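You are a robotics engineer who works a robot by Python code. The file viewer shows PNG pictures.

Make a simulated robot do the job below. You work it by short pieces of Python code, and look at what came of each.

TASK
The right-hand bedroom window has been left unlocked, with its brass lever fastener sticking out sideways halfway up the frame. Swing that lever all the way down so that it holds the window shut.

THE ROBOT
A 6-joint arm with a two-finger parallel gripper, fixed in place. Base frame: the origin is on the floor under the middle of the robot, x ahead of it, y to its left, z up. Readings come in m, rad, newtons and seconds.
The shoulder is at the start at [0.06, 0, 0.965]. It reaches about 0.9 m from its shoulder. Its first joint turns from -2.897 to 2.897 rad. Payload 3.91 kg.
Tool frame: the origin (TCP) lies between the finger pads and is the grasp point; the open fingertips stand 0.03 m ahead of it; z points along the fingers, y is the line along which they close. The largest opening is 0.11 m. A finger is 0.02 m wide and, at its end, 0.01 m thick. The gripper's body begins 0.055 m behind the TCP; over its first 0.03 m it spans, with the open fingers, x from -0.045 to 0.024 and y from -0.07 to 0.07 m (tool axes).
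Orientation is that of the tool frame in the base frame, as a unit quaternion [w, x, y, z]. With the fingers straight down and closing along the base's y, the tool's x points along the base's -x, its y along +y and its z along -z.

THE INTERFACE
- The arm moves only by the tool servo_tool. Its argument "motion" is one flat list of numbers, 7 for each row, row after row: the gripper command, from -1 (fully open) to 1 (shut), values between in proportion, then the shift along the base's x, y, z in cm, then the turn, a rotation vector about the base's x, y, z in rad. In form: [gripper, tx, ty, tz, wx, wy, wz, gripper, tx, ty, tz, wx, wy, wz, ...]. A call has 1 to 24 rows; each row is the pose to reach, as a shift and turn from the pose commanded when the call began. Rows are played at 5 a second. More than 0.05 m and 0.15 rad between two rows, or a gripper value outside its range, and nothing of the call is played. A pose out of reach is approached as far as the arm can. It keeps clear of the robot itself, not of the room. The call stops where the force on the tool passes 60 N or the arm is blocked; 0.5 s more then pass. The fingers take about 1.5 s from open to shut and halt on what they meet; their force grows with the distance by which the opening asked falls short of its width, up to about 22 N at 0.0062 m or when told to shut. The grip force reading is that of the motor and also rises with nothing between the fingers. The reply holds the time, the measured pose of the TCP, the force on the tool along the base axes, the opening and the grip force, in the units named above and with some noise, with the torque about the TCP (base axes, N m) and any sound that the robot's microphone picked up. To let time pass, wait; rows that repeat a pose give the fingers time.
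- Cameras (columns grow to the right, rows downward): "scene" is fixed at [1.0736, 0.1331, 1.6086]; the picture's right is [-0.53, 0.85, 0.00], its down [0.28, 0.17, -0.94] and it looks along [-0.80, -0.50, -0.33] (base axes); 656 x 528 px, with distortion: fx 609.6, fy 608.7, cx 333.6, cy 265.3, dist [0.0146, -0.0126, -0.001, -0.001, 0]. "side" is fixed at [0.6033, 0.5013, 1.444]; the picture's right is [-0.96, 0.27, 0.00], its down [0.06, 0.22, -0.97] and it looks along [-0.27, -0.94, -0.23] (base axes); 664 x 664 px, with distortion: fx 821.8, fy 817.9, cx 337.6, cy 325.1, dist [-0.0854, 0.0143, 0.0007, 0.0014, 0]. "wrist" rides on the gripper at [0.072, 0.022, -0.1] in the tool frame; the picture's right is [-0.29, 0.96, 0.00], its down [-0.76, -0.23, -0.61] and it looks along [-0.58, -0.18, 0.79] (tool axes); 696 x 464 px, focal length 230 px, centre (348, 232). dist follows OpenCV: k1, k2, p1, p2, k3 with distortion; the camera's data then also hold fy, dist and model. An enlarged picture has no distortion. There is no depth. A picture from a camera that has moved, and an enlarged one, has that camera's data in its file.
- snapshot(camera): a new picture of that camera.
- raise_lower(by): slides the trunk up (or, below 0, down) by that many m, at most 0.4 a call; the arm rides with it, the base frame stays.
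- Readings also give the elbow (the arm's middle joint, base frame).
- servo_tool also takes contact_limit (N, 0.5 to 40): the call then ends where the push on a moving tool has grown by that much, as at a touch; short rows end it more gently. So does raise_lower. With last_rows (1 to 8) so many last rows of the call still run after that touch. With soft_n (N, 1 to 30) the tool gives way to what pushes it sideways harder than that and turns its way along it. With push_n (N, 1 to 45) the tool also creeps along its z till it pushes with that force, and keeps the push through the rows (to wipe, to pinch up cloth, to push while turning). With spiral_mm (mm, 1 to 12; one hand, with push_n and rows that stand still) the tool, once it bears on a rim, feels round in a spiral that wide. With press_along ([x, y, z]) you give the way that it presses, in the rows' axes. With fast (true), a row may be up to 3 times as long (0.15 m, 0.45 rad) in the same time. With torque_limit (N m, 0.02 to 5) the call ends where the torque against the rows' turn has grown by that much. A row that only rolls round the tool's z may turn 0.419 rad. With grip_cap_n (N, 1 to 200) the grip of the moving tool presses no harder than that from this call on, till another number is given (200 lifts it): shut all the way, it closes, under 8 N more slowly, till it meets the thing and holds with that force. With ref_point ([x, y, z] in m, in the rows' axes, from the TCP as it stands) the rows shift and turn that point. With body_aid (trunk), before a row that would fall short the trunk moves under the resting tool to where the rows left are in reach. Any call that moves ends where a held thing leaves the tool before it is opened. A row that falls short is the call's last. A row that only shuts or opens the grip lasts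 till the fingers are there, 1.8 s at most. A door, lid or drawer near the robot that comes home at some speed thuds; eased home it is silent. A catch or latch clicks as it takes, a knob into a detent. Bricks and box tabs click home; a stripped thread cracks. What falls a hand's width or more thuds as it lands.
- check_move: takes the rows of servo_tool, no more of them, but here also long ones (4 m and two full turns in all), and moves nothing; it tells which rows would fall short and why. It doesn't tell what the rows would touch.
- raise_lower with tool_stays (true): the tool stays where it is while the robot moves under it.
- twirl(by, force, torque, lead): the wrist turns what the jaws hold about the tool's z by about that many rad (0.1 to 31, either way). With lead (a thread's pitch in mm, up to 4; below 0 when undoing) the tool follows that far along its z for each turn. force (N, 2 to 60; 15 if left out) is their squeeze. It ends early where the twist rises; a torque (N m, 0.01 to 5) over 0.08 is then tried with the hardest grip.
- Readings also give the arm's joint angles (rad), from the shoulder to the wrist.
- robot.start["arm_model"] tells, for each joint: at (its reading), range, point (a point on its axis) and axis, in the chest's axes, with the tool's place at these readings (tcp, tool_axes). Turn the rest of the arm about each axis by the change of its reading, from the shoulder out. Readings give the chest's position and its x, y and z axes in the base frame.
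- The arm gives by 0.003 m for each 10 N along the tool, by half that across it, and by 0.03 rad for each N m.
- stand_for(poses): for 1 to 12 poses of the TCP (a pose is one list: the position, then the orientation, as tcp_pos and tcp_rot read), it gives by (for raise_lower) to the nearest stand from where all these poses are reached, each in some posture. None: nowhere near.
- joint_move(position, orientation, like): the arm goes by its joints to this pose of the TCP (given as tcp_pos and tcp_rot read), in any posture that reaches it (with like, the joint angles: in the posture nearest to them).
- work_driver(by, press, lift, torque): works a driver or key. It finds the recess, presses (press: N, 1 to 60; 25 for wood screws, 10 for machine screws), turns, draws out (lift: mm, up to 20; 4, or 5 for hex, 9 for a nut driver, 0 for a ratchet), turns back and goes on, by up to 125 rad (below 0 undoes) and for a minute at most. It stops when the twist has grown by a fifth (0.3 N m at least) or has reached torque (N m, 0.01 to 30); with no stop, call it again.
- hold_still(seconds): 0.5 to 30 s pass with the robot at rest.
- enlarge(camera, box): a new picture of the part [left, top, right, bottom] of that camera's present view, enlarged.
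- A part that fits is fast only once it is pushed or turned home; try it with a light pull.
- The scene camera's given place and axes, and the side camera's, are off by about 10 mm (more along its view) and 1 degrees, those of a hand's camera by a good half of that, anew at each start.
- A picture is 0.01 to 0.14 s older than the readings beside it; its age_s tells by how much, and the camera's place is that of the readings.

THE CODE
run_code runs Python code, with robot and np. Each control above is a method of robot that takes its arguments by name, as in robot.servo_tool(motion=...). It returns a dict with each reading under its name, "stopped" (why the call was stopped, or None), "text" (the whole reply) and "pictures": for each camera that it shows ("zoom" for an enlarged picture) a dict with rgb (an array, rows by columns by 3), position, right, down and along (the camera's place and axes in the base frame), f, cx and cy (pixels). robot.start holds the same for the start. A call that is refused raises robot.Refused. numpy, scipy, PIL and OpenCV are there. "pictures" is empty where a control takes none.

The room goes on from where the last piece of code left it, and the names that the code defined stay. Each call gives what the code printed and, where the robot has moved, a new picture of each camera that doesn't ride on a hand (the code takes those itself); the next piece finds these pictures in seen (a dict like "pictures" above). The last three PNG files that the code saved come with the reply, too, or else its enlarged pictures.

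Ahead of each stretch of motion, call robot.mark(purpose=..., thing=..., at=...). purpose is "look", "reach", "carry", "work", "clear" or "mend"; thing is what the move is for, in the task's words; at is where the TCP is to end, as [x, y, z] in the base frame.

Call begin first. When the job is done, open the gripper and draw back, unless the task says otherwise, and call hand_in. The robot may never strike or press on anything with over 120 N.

Request:
begin()

```text
The code runs in /workdir/runs/start0.
time: 0.0
tcp_pos: [0.3261, 0.0524, 1.2346]
tcp_rot: [0.0, 0.0, 1.0, 0.0]
wrist_force: [0.1, -0.2, 0.0]
wrist_torque: [-0.02, -0.04, -0.02]
finger_gap: 0.11
finger_force: 0.0
joint angles: [-0.194, -0.051, 0.0, 1.203, 0.0, 1.99, 0.194]
elbow: [0.0125, -0.0104, 1.3273]
trunk travel left (down, up): [-0.405, 0.185]
chest position: [-0.0002, 0.0, 0.969]
chest axes: [[1.0, 0.0, 0.0], [0.0, 1.0, -0.0005], [0.0, 0.0005, 1.0]]
at 0 s; pictures: scene, side
```

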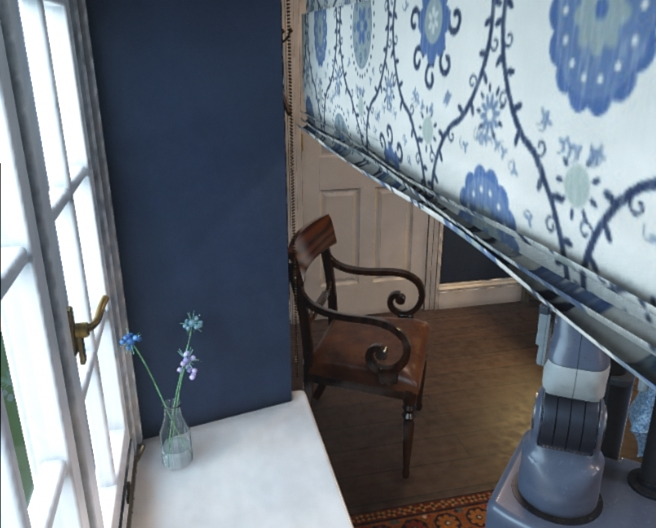

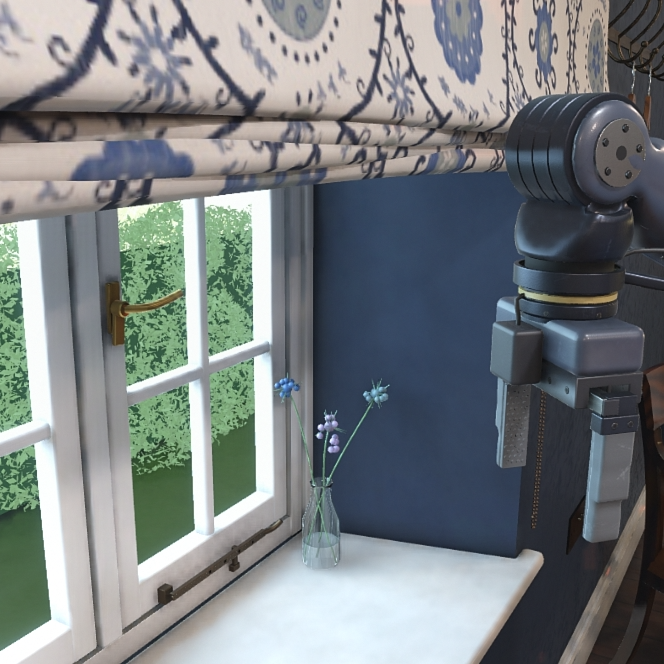

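```python
import json
from PIL import Image
print(robot.start.keys())
print(robot.start['arm_model'])
for k,v in robot.start['pictures'].items():
    print(k,{a:b for a,b in v.items() if a!='rgb'})
z1=robot.enlarge(camera='scene',box=[35,275,135,375])
z2=robot.enlarge(camera='side',box=[85,255,205,375])
w=robot.snapshot(camera='wrist')
for n,r in (('z1',z1),('z2',z2),('w',w)):
    for k,v in r['pictures'].items():
        print(k,v['rgb'].shape,{a:b for a,b in v.items() if a!='rgb'})
        Image.fromarray(v['rgb']).save(n+'.png')
```

```text
dict_keys(['stopped', 'text', 'time', 'tcp_pos', 'tcp_rot', 'wrist_force', 'wrist_torque', 'finger_gap', 'finger_force', 'joint angles', 'elbow', 'trunk travel left (down, up)', 'chest position', 'chest axes', 'pictures', 'arm_model'])
{'at': [-0.19303, -0.05009, 0.0, 1.20218, 0.0, 1.9895, 0.19321], 'range': [[-2.86234, 2.86234], [-1.46608, 2.05949], [0.0, 0.0], [0.03491, 2.6529], [-2.86234, 2.86234], [-2.00713, 2.00713], [-3.00197, 3.00197]], 'point': [[0.06, -0.0004, -0.1695], [0.06, -0.0005, -0.0038], [0.0546, -0.0016, 0.1052], [0.0126, -0.0099, 0.3582], [0.121, 0.0113, 0.3745], [0.3259, 0.0513, 0.4675], [0.3259, 0.0513, 0.3975]], 'axis': [[0.0, 0.0005, -1.0], [-0.1919, 0.9814, 0.0005], [0.0, 0.0, 0.0], [-0.1919, 0.9814, 0.0005], [0.8966, 0.1751, 0.4067], [-0.1919, 0.9814, 0.0004], [0.0, 0.0004, -1.0]], 'slides': [False, False, False, False, False, False, False], 'tcp': [0.3259, 0.0514, 0.2625], 'tool_axes': [[-1.0, 0.0001, 0.0], [0.0001, 1.0, 0.0004], [0.0, 0.0004, -1.0]]}
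scene {'position': array([1.0736, 0.1331, 1.6086]), 'right': array([-0.5273,  0.8497,  0.    ]), 'down': array([ 0.2816,  0.1748, -0.9435]), 'along': array([-0.8017, -0.4975, -0.3314]), 'f': 609.6, 'cx': 333.6, 'cy': 265.3, 'fy': 608.7, 'dist': array([ 0.0146, -0.0126, -0.001 , -0.001 ,  0.    ]), 'model': 'radial', 'age_s': 0.11}
wrist {'position': array([0.2564, 0.0755, 1.3354]), 'right': array([ 0.2915,  0.9565, -0.001 ]), 'down': array([ 0.76  , -0.2309,  0.6076]), 'along': array([ 0.581 , -0.1779, -0.7943]), 'f': 230.4, 'cx': 348.0, 'cy': 232.0, 'age_s': 0.107}
side {'position': array([0.6033, 0.5013, 1.444 ]), 'right': array([-0.9618,  0.2739,  0.    ]), 'down': array([ 0.0622,  0.2182, -0.9739]), 'along': array([-0.2668, -0.9367, -0.2269]), 'f': 821.8, 'cx': 337.6, 'cy': 325.1, 'fy': 817.9, 'dist': array([-0.0854,  0.0143,  0.0007,  0.0014,  0.    ]), 'model': 'radial', 'age_s': 0.116}
zoom (527, 656, 3) {'position': array([1.0736, 0.1331, 1.6086]), 'right': array([-0.5273,  0.8497,  0.    ]), 'down': array([ 0.2816,  0.1748, -0.9435]), 'along': array([-0.8017, -0.4975, -0.3314]), 'f': 3216.4, 'cx': 1635.2, 'cy': -51.6, 'age_s': 0.11}
zoom (664, 664, 3) {'position': array([0.6033, 0.5013, 1.444 ]), 'right': array([-0.9618,  0.2739,  0.    ]), 'down': array([ 0.0622,  0.2182, -0.9739]), 'along': array([-0.2668, -0.9367, -0.2269]), 'f': 4463.2, 'cx': 1385.9, 'cy': 387.9, 'age_s': 0.116}
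wrist (464, 696, 3) {'position': array([0.2564, 0.0755, 1.3354]), 'right': array([ 0.2915,  0.9565, -0.001 ]), 'down': array([ 0.76  , -0.2309,  0.6076]), 'along': array([ 0.581 , -0.1779, -0.7943]), 'f': 230.4, 'cx': 348.0, 'cy': 232.0, 'age_s': 0.107}
at 0 s; pictures: z1.png, z2.png, w.png
```

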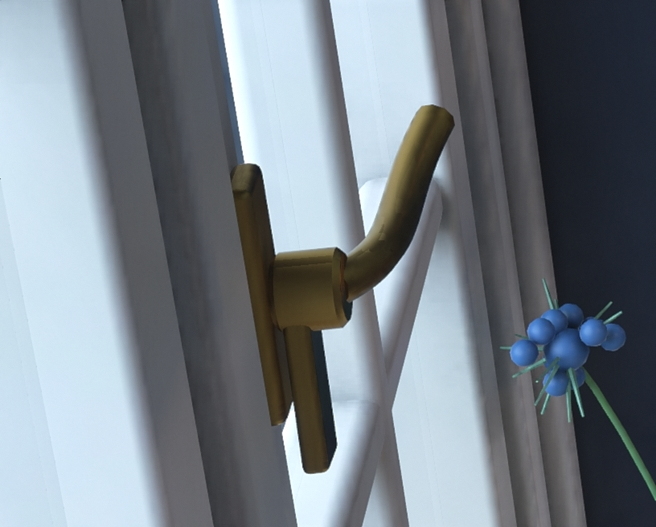

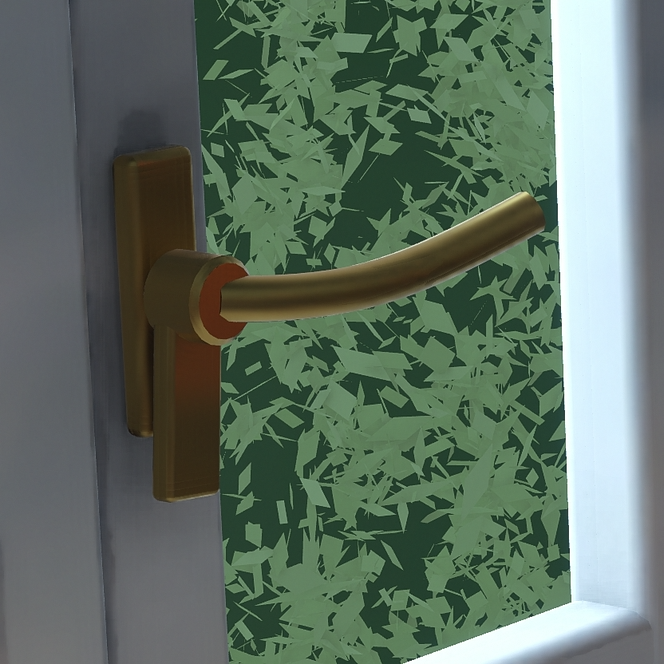

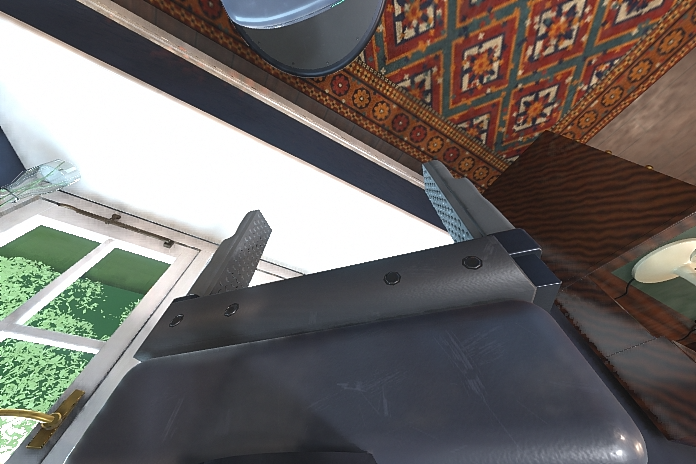

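```python
import cv2
from scipy.spatial.transform import Rotation as Rot
np.set_printoptions(precision=4,suppress=True)
def ray(c,u,v):
    if 'dist' in c:
        K=np.array([[c['f'],0,c['cx']],[0,c['fy'],c['cy']],[0,0,1]])
        x,y=cv2.undistortPoints(np.array([[[u,v]]],float),K,np.array(c['dist']))[0,0]
    else: x,y=(u-c['cx'])/c['f'],(v-c['cy'])/c['f']
    d=np.array(c['along'])+x*np.array(c['right'])+y*np.array(c['down'])
    return np.array(c['position']),d/np.linalg.norm(d)
def tri(*rs):
    A=sum(np.eye(3)-np.outer(d,d) for o,d in rs); b=sum((np.eye(3)-np.outer(d,d))@o for o,d in rs)
    p=np.linalg.solve(A,b)
    return p,[round(float(np.linalg.norm(np.cross(p-o,d))),4) for o,d in rs]
def proj(c,p):
    q=np.array(p)-c['position']; x,y,z=q@c['right'],q@c['down'],q@c['along']
    if 'dist' in c:
        K=np.array([[c['f'],0,c['cx']],[0,c['fy'],c['cy']],[0,0,1]])
        return cv2.projectPoints(np.array([[x,y,z]]),np.zeros(3),np.zeros(3),K,np.array(c['dist']))[0][0,0]
    return np.array([c['cx']+c['f']*x/z,c['cy']+c['f']*y/z])
Z1=z1['pictures']['zoom'];Z2=z2['pictures']['zoom'];W0=w['pictures']['wrist']
SC=robot.start['pictures']['scene'];SI=robot.start['pictures']['side']
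for n,a,b in [('hub',(345,288),(222,300)),('tip',(436,112),(537,211)),('ptop',(253,166),(155,150)),('tongue',(330,458),(196,497))]:
    print(n,*tri(ray(Z1,*a),ray(Z2,*b)))
for n,a,b in [('blue fl',(130,341),(287,386)),('teal',(192,322),(377,394)),('vase base',(177,462),(322,561)),('sillcorner',(303,393),(541,553))]:
    print(n,*tri(ray(SC,*a),ray(SI,*b)))
z3=robot.enlarge(camera='wrist',box=[0,364,150,464]);Z3=z3['pictures']['zoom']
Image.fromarray(Z3['rgb']).save('z3.png')
Image.fromarray(SC['rgb']).resize((1312,1056),Image.LANCZOS).save('sc.png')
Image.fromarray(SI['rgb']).resize((1328,1328),Image.LANCZOS).save('si.png')
```

```text
hub [ 0.5827 -0.5872  1.2252] [0.0049, 0.0049]
tip [ 0.501  -0.6503  1.233 ] [0.0068, 0.0068]
ptop [ 0.5955 -0.6014  1.2613] [0.0063, 0.0063]
tongue [ 0.5915 -0.5923  1.1755] [0.0049, 0.0049]
blue fl [ 0.3072 -0.8536  1.018 ] [0.0073, 0.0073]
teal [ 0.1456 -0.8334  0.9995] [0.0116, 0.0116]
vase base [ 0.2582 -0.802   0.6965] [0.0086, 0.0086]
sillcorner [-0.1433 -0.723   0.6954] [0.0117, 0.0117]
at 0 s; pictures: z3.png, sc.png, si.png
```

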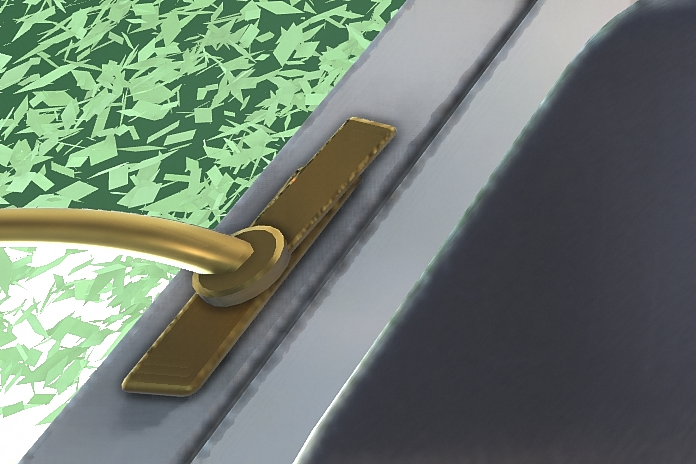

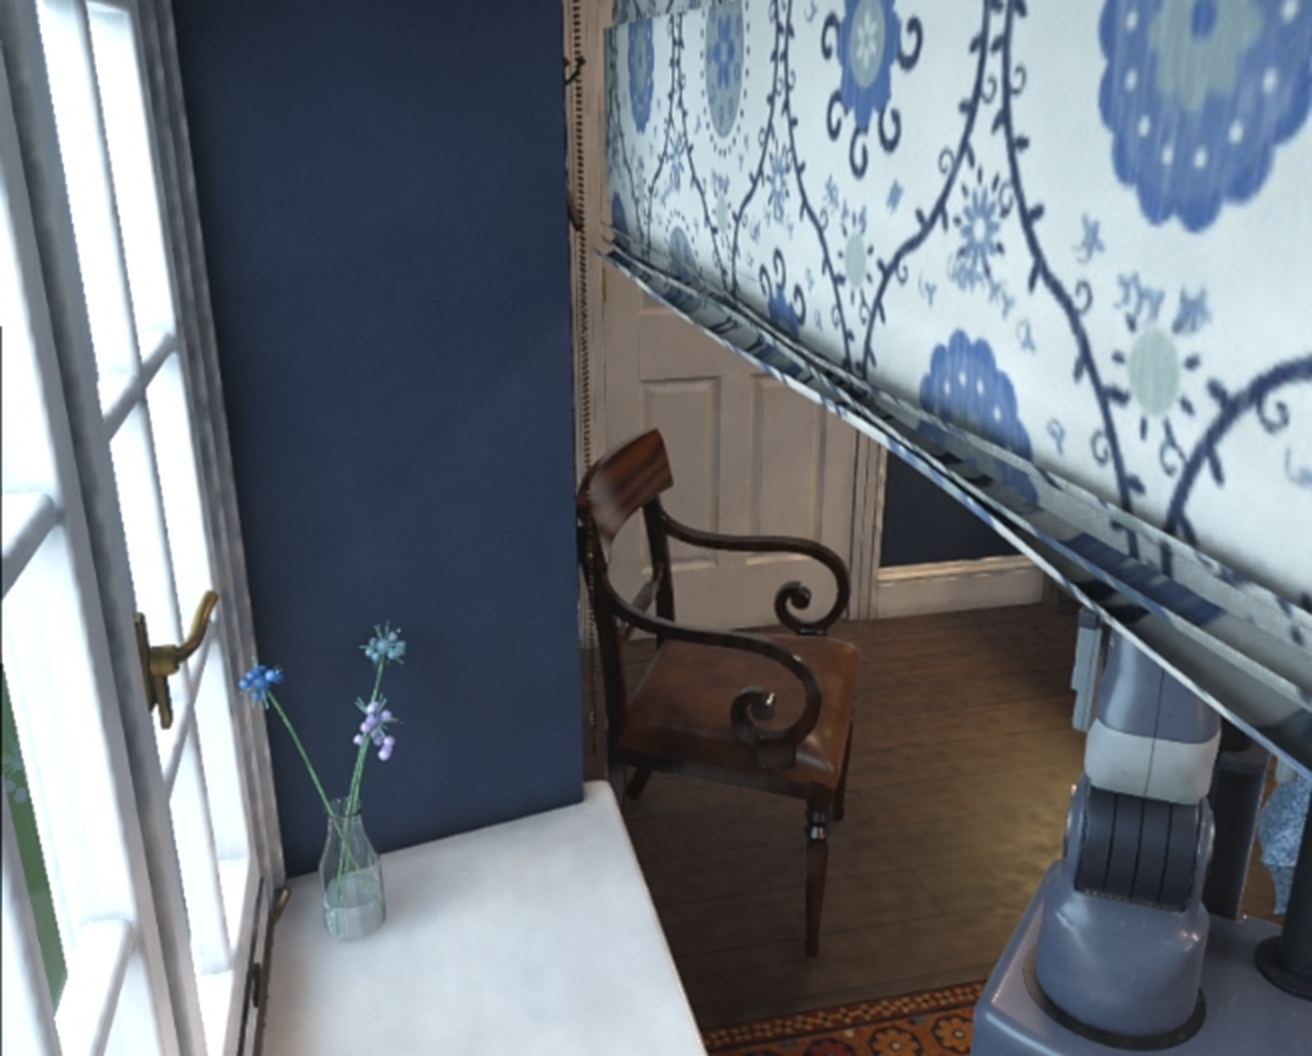

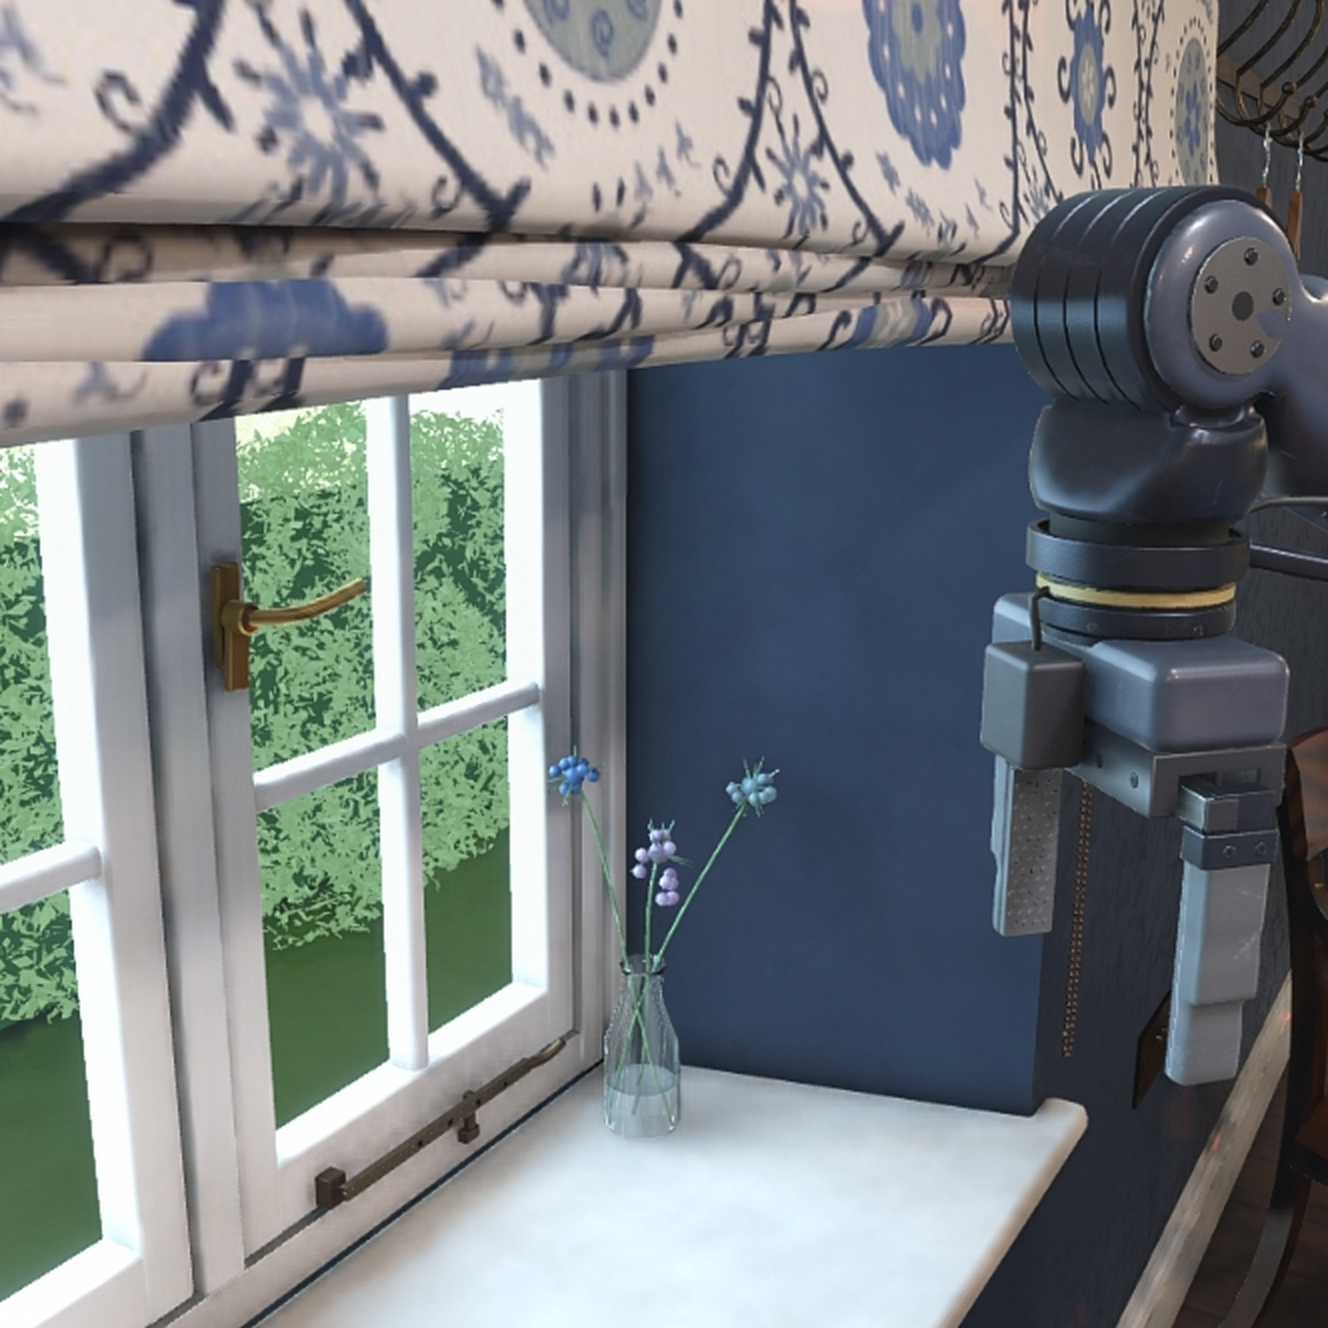

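```python
def onz(c,u,v,z):
    o,d=ray(c,u,v);return o+d*(z-o[2])/d[2]
def plane(c,a,b):
    o,d1=ray(c,*a);_,d2=ray(c,*b);n=np.cross(d1,d2);n/=np.linalg.norm(n);return n,n@o
def hdir(c,a,b):
    n,_=plane(c,a,b);d=np.cross(n,[0,0,1]);d/=np.linalg.norm(d);d*=np.sign(d[0]);return np.degrees(np.arctan2(d[1],d[0]))
print('sill front',hdir(SC,(306,397),(353,527)),hdir(SI,(541,565),(476,662)),hdir(W0,(0,25),(440,230)))
print('back',hdir(SI,(138,583),(272,507)),hdir(SI,(128,391),(268,341)),hdir(SI,(145,660),(300,531)))
print('reveal',hdir(SI,(342,533),(517,557)),hdir(SC,(195,424),(292,401)))
for c,a in ((SC,(306,397)),(SC,(353,527)),(SI,(541,560)),(SI,(470,662)),(W0,(0,25)),(W0,(440,230))): print(onz(c,*a,0.695))
n1,d1=plane(SC,(303,127),(655,387));n2,d2=plane(SI,(0,223),(505,171))
dd=np.cross(n1,n2);dd/=np.linalg.norm(dd);print(dd)
for y in (-0.6,-0.3,0,0.2):
    print(np.linalg.solve(np.array([n1,n2,[0,1,0]]),[d1,d2,y]))
print(tri(ray(Z1,345,288),ray(Z2,222,300),ray(Z3,237,259)))
print(tri(ray(Z1,345,288),ray(Z3,237,259)))
print(tri(ray(Z2,222,300),ray(Z3,237,259)))
print(Z3['position'],Z3['f'])
```

```text
sill front 45.128953807873906 44.004101850208514 46.024921670312786
back 39.50334220045122 42.96376593870176 46.992652710949365
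reveal -32.68659322216829 -33.97703685602328
[-0.1495 -0.7167  0.695 ]
[ 0.2085 -0.3571  0.695 ]
[-0.1158 -0.6815  0.695 ]
[ 0.1334 -0.4442  0.695 ]
[-0.0029 -0.6015  0.695 ]
[0.8094 0.2404 0.695 ]
[0.7278 0.6858 0.002 ]
[-0.0966 -0.6     1.4039]
[ 0.2218 -0.3     1.4048]
[0.5402 0.     1.4057]
[0.7524 0.2    1.4063]
(array([ 0.5872, -0.5771,  1.2235]), [0.0106, 0.0024, 0.0104])
(array([ 0.5887, -0.577 ,  1.2241]), [0.0104, 0.0104])
(array([ 0.5853, -0.5633,  1.221 ]), [0.0045, 0.0045])
[0.2564 0.0755 1.3354] 1068.9
at 0 s; pictures: none, as the robot has not moved
```

```python
from scipy.optimize import least_squares
AM=robot.start['arm_model'];Q0=np.array(AM['at']);CH=np.array(robot.start['chest position'])
def fk(q,ch=CH):
    R=np.eye(3);p=np.zeros(3);pts=[]
    for i in range(7):
        a=np.array(AM['axis'][i]);c=np.array(AM['point'][i])
        pts.append(R@c+p+ch)
        Ri=Rot.from_rotvec(a*(q[i]-Q0[i])).as_matrix()
        p=R@(c-Ri@c)+p;R=R@Ri
    return R@np.array(AM['tcp'])+p+ch,R@np.array(AM['tool_axes']).T,np.array(pts)
def ik(p,R,q0,ch=CH):
    def f(q):
        a,b,_=fk(q,ch);return np.r_[a-p,0.3*Rot.from_matrix(b@R.T).as_rotvec(),1e-4*(q-q0)]
    s=least_squares(f,q0);return s.x,np.linalg.norm(s.fun[:6])
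def q2R(q): return Rot.from_quat([q[1],q[2],q[3],q[0]]).as_matrix()
ang=np.radians(45);T=np.array([np.cos(ang),np.sin(ang),0]);N=np.array([T[1],-T[0],0]);U=np.array([0,0,1.])
hub=np.array([0.586,-0.575,1.223])
tilt=np.radians(13)
zt=N*np.cos(tilt)-U*np.sin(tilt);Rg=np.c_[T,np.cross(zt,T),zt]
G=hub-0.065*T-0.018*N-0.015*zt
pre=G-0.085*zt
P0=np.array(robot.start['tcp_pos']);R0=q2R(robot.start['tcp_rot'])
qpre,e=ik(pre,Rg,np.array([0.9,0.5,0,1,0.4,0.6,1.]));print(qpre,e)
q=qpre
for a in (0,30,60,90,100):
    Ra=Rot.from_rotvec(N*np.radians(a)).as_matrix()
    q,e=ik(hub+Ra@(G-hub),Ra@Rg,q);pts=fk(q)[2];print(a,q,round(e,4),'elbow',pts[3]@N,pts[3][2],'wrist',pts[5]@N,pts[5][2])
# path: joint-space like, with the wrist dipping under the blind
def ss(x): x=np.clip(x,0,1);return x*x*(3-2*x)
rows=[];q=Q0.copy();n=24
rv=Rot.from_matrix(Rg@R0.T).as_rotvec();print(np.linalg.norm(rv))
Wa=P0-0.205*R0[:,2];Wb=pre-0.205*zt
vel=np.minimum(1,np.minimum(np.arange(1,n+1)/3,np.arange(n,0,-1)/4));S=np.cumsum(vel)/vel.sum()
pl=P0
for s in S:
    R=Rot.from_rotvec(rv*s).as_matrix()@R0
    W=Wa+(Wb-Wa)*np.array([1,1,0])*s
    W+=N*((Wb-Wa)@N)*(s**1.8-s)
    W[2]=Wa[2]+(Wb[2]-Wa[2])*(1-(1-min(1,s/0.75))**2)
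    p=W+0.205*R[:,2]
    q,e=ik(p,R,q);pts=fk(q)[2]
    print(round(s,2),p,round(np.linalg.norm(p-pl),3),q,'W %.3f %.3f E %.3f %.3f'%(W@N,W[2],pts[3]@N,pts[3][2]));pl=p
    rows+= [-1+1.0*ss(s),*((p-P0)*100),*(rv*s)]
print(robot.check_move(motion=[float(x) for x in rows])['text'])
```

```text
[ 0.9962  0.465  -0.      1.0531  0.6384  0.3488  0.9136] 5.9441281716358206e-08
0 [0.965  0.721  0.     0.7187 0.4633 0.3995 1.0985] 0.0 elbow 0.25688234578510616 1.2583838990418568 wrist 0.5885830303602496 1.2724612101417274
30 [0.9932 0.7331 0.     0.8147 0.9638 0.3882 1.1134] 0.0 elbow 0.259154943727789 1.2557261879917676 wrist 0.5885830362839707 1.2333456360910848
60 [0.9833 0.746  0.     0.9182 1.5024 0.3933 1.0854] 0.0 elbow 0.263266400093508 1.2528389335695107 wrist 0.5885831804671768 1.191458079523301
90 [0.9374 0.7559 0.     1.0033 2.0111 0.421  1.0941] 0.0 elbow 0.267848850781589 1.250612538724937 wrist 0.5885831256613246 1.1580220059883493
100 [0.9158 0.7575 0.     1.0241 2.1661 0.4314 1.1145] 0.0 elbow 0.2689957207585375 1.2502462813120312 wrist 0.5885830030044256 1.1504206679479994
2.5332740418288093
0.02 [0.3275 0.0507 1.2286] 0.006 [-0.1857 -0.0619 -0.      1.2214  0.0049  1.957   0.2174] W 0.194 1.434 E 0.013 1.327
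0.05 [0.3311 0.0462 1.2174] 0.013 [-0.1603 -0.0918 -0.      1.2824  0.0146  1.8756  0.2547] W 0.195 1.422 E 0.006 1.325
0.09 [0.3377 0.0373 1.2026] 0.019 [-0.1148 -0.131  -0.      1.3642  0.0287  1.7574  0.3013] W 0.198 1.405 E -0.005 1.322
0.14 [0.3456 0.0259 1.1901] 0.019 [-0.0607 -0.1636 -0.      1.4357  0.0444  1.6437  0.338 ] W 0.203 1.390 E -0.016 1.319
0.19 [0.3544 0.012  1.1798] 0.019 [ 0.0017 -0.1894 -0.      1.4977  0.0637  1.5341  0.3656] W 0.209 1.375 E -0.027 1.317
0.23 [ 0.3639 -0.0044  1.1718] 0.021 [ 0.0714 -0.2082 -0.      1.5504  0.0884  1.4285  0.3844] W 0.216 1.362 E -0.036 1.315
0.28 [ 0.3737 -0.0231  1.1659] 0.022 [ 0.1472 -0.2196 -0.      1.5943  0.1196  1.327   0.3952] W 0.225 1.350 E -0.045 1.314
0.33 [ 0.3838 -0.0442  1.162 ] 0.024 [ 0.2273 -0.223  -0.      1.6291  0.1585  1.2298  0.3986] W 0.235 1.339 E -0.050 1.314
0.37 [ 0.3939 -0.0675  1.1602] 0.025 [ 0.3094 -0.2181 -0.      1.655   0.2052  1.1373  0.3957] W 0.246 1.329 E -0.053 1.314
0.42 [ 0.4037 -0.093   1.1601] 0.027 [ 0.3913 -0.2049 -0.      1.6716  0.2595  1.0501  0.3881] W 0.259 1.321 E -0.053 1.315
0.47 [ 0.413  -0.1206  1.1618] 0.029 [ 0.4708 -0.1835 -0.      1.6789  0.3204  0.9683  0.3775] W 0.272 1.313 E -0.049 1.318
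0.51 [ 0.4219 -0.1502  1.1652] 0.031 [ 0.5462 -0.1545 -0.      1.6766  0.3866  0.8923  0.366 ] W 0.287 1.307 E -0.041 1.320
0.56 [ 0.43   -0.1816  1.1699] 0.033 [ 0.6161 -0.1183 -0.      1.6646  0.4562  0.822   0.3558] W 0.303 1.301 E -0.029 1.323
0.6 [ 0.4372 -0.2146  1.176 ] 0.034 [ 0.6798 -0.0759 -0.      1.6426  0.5268  0.7572  0.3493] W 0.320 1.297 E -0.015 1.326
0.65 [ 0.4436 -0.2492  1.1833] 0.036 [ 0.7371 -0.0281 -0.      1.6106  0.5956  0.6975  0.3491] W 0.338 1.294 E 0.002 1.328
0.7 [ 0.4489 -0.2851  1.1916] 0.037 [ 0.7881  0.0244 -0.      1.5684  0.6593  0.6422  0.3584] W 0.357 1.292 E 0.022 1.330
0.74 [ 0.4532 -0.3222  1.2009] 0.038 [ 0.8331  0.0809 -0.      1.5158  0.7139  0.5909  0.3807] W 0.377 1.292 E 0.042 1.330
0.79 [ 0.4564 -0.3603  1.2104] 0.039 [ 0.8726  0.1414 -0.      1.4535  0.756   0.5419  0.4187] W 0.398 1.292 E 0.064 1.330
0.84 [ 0.4585 -0.3992  1.2195] 0.04 [ 0.9071  0.2057 -0.      1.3827  0.7826  0.4937  0.4742] W 0.420 1.292 E 0.087 1.328
0.88 [ 0.4597 -0.4388  1.2279] 0.04 [ 0.9372  0.274  -0.      1.3028  0.7874  0.4469  0.553 ] W 0.443 1.292 E 0.111 1.324
0.93 [ 0.4598 -0.4788  1.2356] 0.041 [ 0.9633  0.3465 -0.      1.2124  0.7614  0.4029  0.6636] W 0.468 1.292 E 0.137 1.318
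0.97 [ 0.4593 -0.509   1.2408] 0.031 [ 0.9806  0.4042 -0.      1.1367  0.7145  0.3732  0.774 ] W 0.486 1.292 E 0.156 1.312
0.99 [ 0.4588 -0.5292  1.244 ] 0.02 [ 0.9912  0.4443 -0.      1.0819  0.6673  0.3562  0.8636] W 0.499 1.292 E 0.169 1.307
1.0 [ 0.4584 -0.5393  1.2455] 0.01 [ 0.9962  0.465  -0.      1.0531  0.6384  0.3488  0.9136] W 0.506 1.292 E 0.176 1.304
every row is in reach
at 0 s; pictures: scene, side
```

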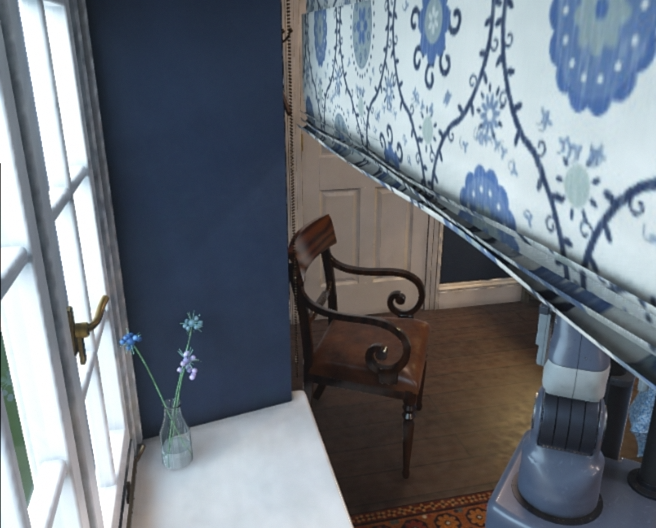

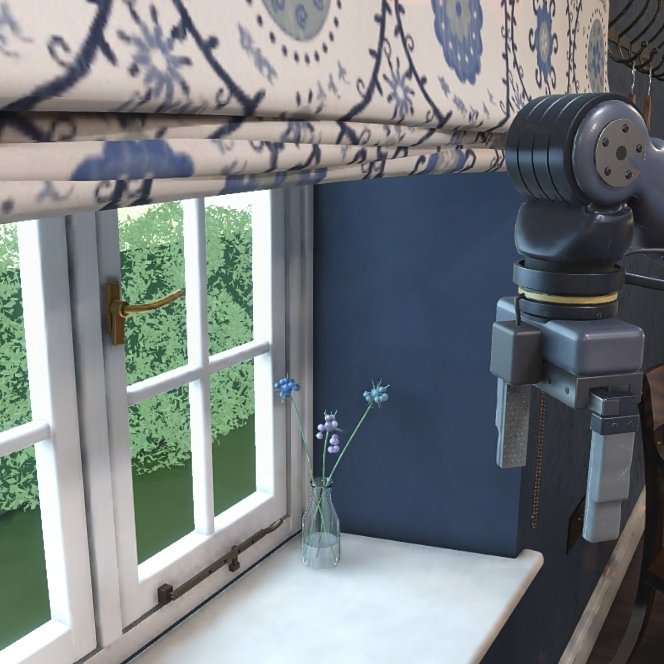

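```python
print('side check, fingertips',proj(SI,P0+[0,0.06,-0.03]),proj(SI,P0+[0,-0.055,-0.03]))
pre=G-0.085*N+0.005*U
Wb=pre-0.205*zt;rows=[]
for s in S:
    R=Rot.from_rotvec(rv*s).as_matrix()@R0
    W=Wa+(Wb-Wa)*np.array([1,1,0])*s
    W+=N*((Wb-Wa)@N)*(s**1.8-s)
    W[2]=Wa[2]+(Wb[2]-Wa[2])*(1-(1-min(1,s/0.85))**2)
    p=W+0.205*R[:,2]
    rows+= [-1+1.0*ss(s),*((p-P0)*100),*(rv*s)]
rows=[float(x) for x in rows]
c=robot.check_move(motion=rows)['text'];print(c)
assert 'every row is in reach' in c
robot.mark(purpose='reach',thing='brass lever fastener',at=[float(x) for x in pre])
r=robot.servo_tool(motion=rows);print(r['text'])
Pc,Rc=pre.copy(),Rg.copy()
w1=robot.snapshot(camera='wrist');W1=w1['pictures']['wrist']
Image.fromarray(W1['rgb']).resize((1392,928),Image.LANCZOS).save('w1.png')
```

```text
side check, fingertips [601.3408 539.9111] [512.7414 468.7009]
every row is in reach
time: 5.5
tcp_pos: [0.4572, -0.5387, 1.2311]
tcp_rot: [0.574, 0.723, 0.302, 0.239]
wrist_force: [0.5, -0.1, -0.2]
wrist_torque: [0.0, 0.01, -0.01]
finger_gap: 0.0571
finger_force: 0.0
joint angles: [1.002, 0.466, 0.0, 1.103, 0.752, 0.318, 0.792]
elbow: [0.1341, -0.1145, 1.3056]
joints allow a turn about the tool's z of: [2.094, -3.84]
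trunk travel left (down, up): [-0.405, 0.185]
chest position: [0.0008, 0.0001, 0.9677]
chest axes: [[1.0, 0.0, -0.0003], [0.0, 1.0, 0.0005], [0.0003, -0.0005, 1.0]]
at 5 s; pictures: scene, side, w1.png
```

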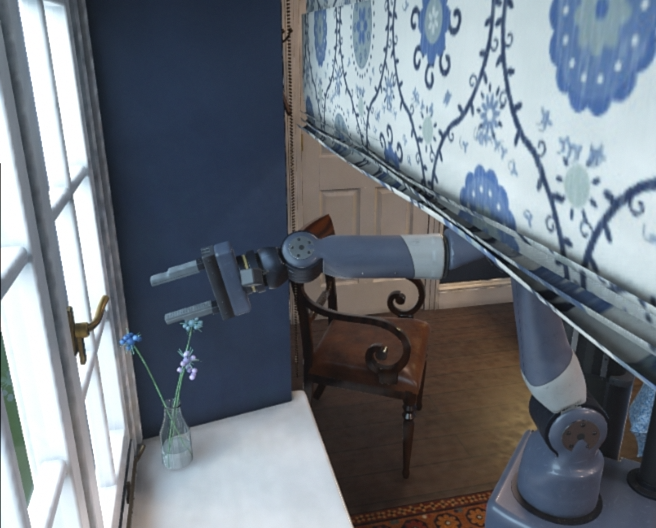

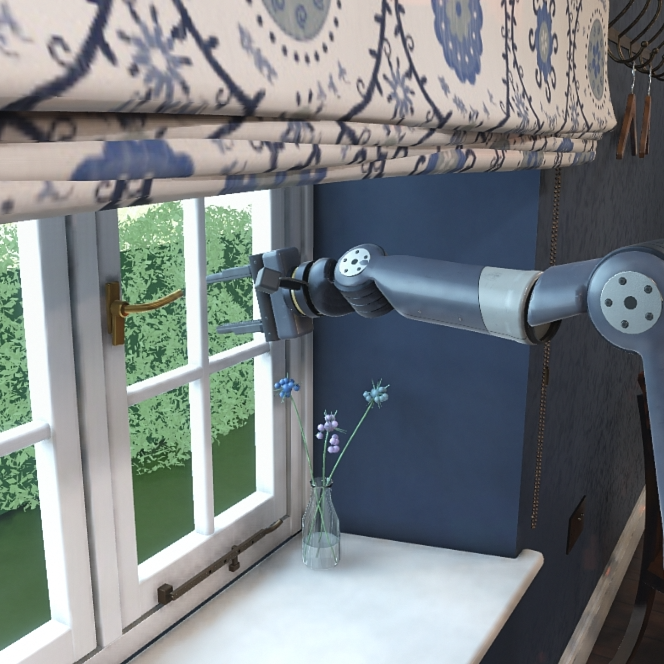

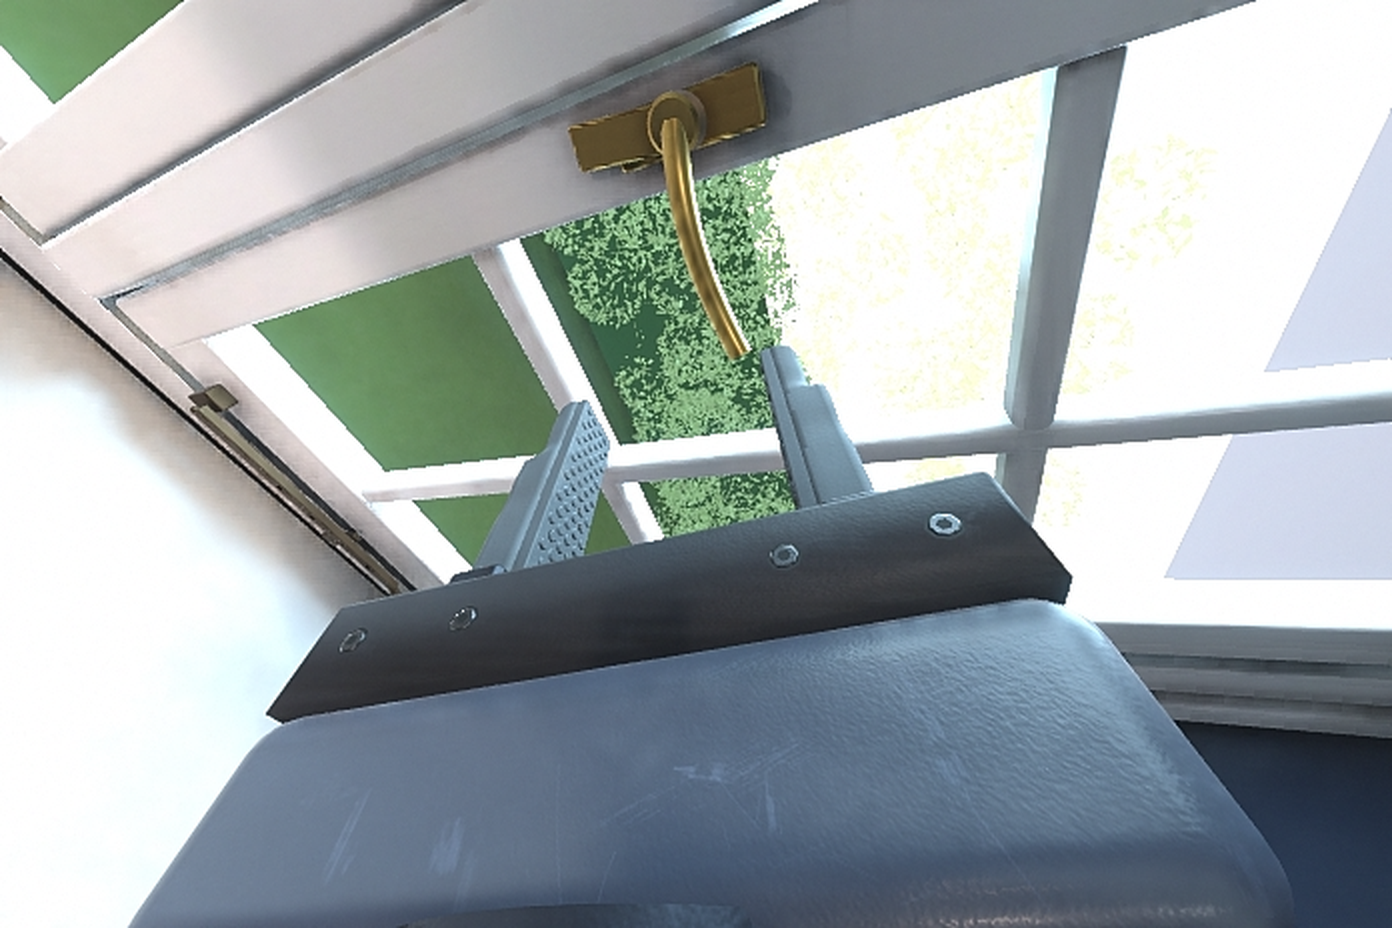

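```python
A1=robot.enlarge(camera='scene',box=[58,260,198,372])['pictures']['zoom']
A2=robot.enlarge(camera='side',box=[98,235,248,385])['pictures']['zoom']
A3=robot.enlarge(camera='wrist',box=[190,20,510,233])['pictures']['zoom']
Pm=np.array(w1['tcp_pos']) if 'tcp_pos' in w1 else np.array(r['tcp_pos']);Rm=q2R(r['tcp_rot']);print(Pm,pre,Rot.from_matrix(Rm@Rg.T).as_rotvec())
gap=0.0571
for nm,c in (('a1',A1),('a2',A2),('a3',A3)):
    im=cv2.resize(c['rgb'],None,fx=2,fy=2,interpolation=cv2.INTER_CUBIC)
    for sy in (1,-1):
        for sx in (1,-1):
            uv=proj(c,Pm+Rm@[0.01*sx,gap/2*sy,0.03])*2+0.5
            print(nm,sy,sx,uv)
            cv2.circle(im,tuple(int(x) for x in uv),3,(255,0,0),-1)
    Image.fromarray(im).save(nm+'.png')
```

```text
[ 0.4572 -0.5387  1.2311] [ 0.4569 -0.5378  1.2314] [0.0009 0.0024 0.0051]
a1 1 1 [868.4256 366.8956]
a1 1 -1 [873.4612 321.6134]
a1 -1 1 [983.0004 670.1886]
a1 -1 -1 [985.7564 620.1627]
a2 1 1 [896.5146 455.2493]
a2 1 -1 [979.555  434.1711]
a2 -1 1 [980.2459 829.1556]
a2 -1 -1 [1061.4718  802.3438]
a3 1 1 [861.6251 683.0429]
a3 1 -1 [886.9984 803.3463]
a3 -1 1 [480.6367 788.5567]
a3 -1 -1 [532.1195 893.628 ]
at 5 s; pictures: a1.png, a2.png, a3.png
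```

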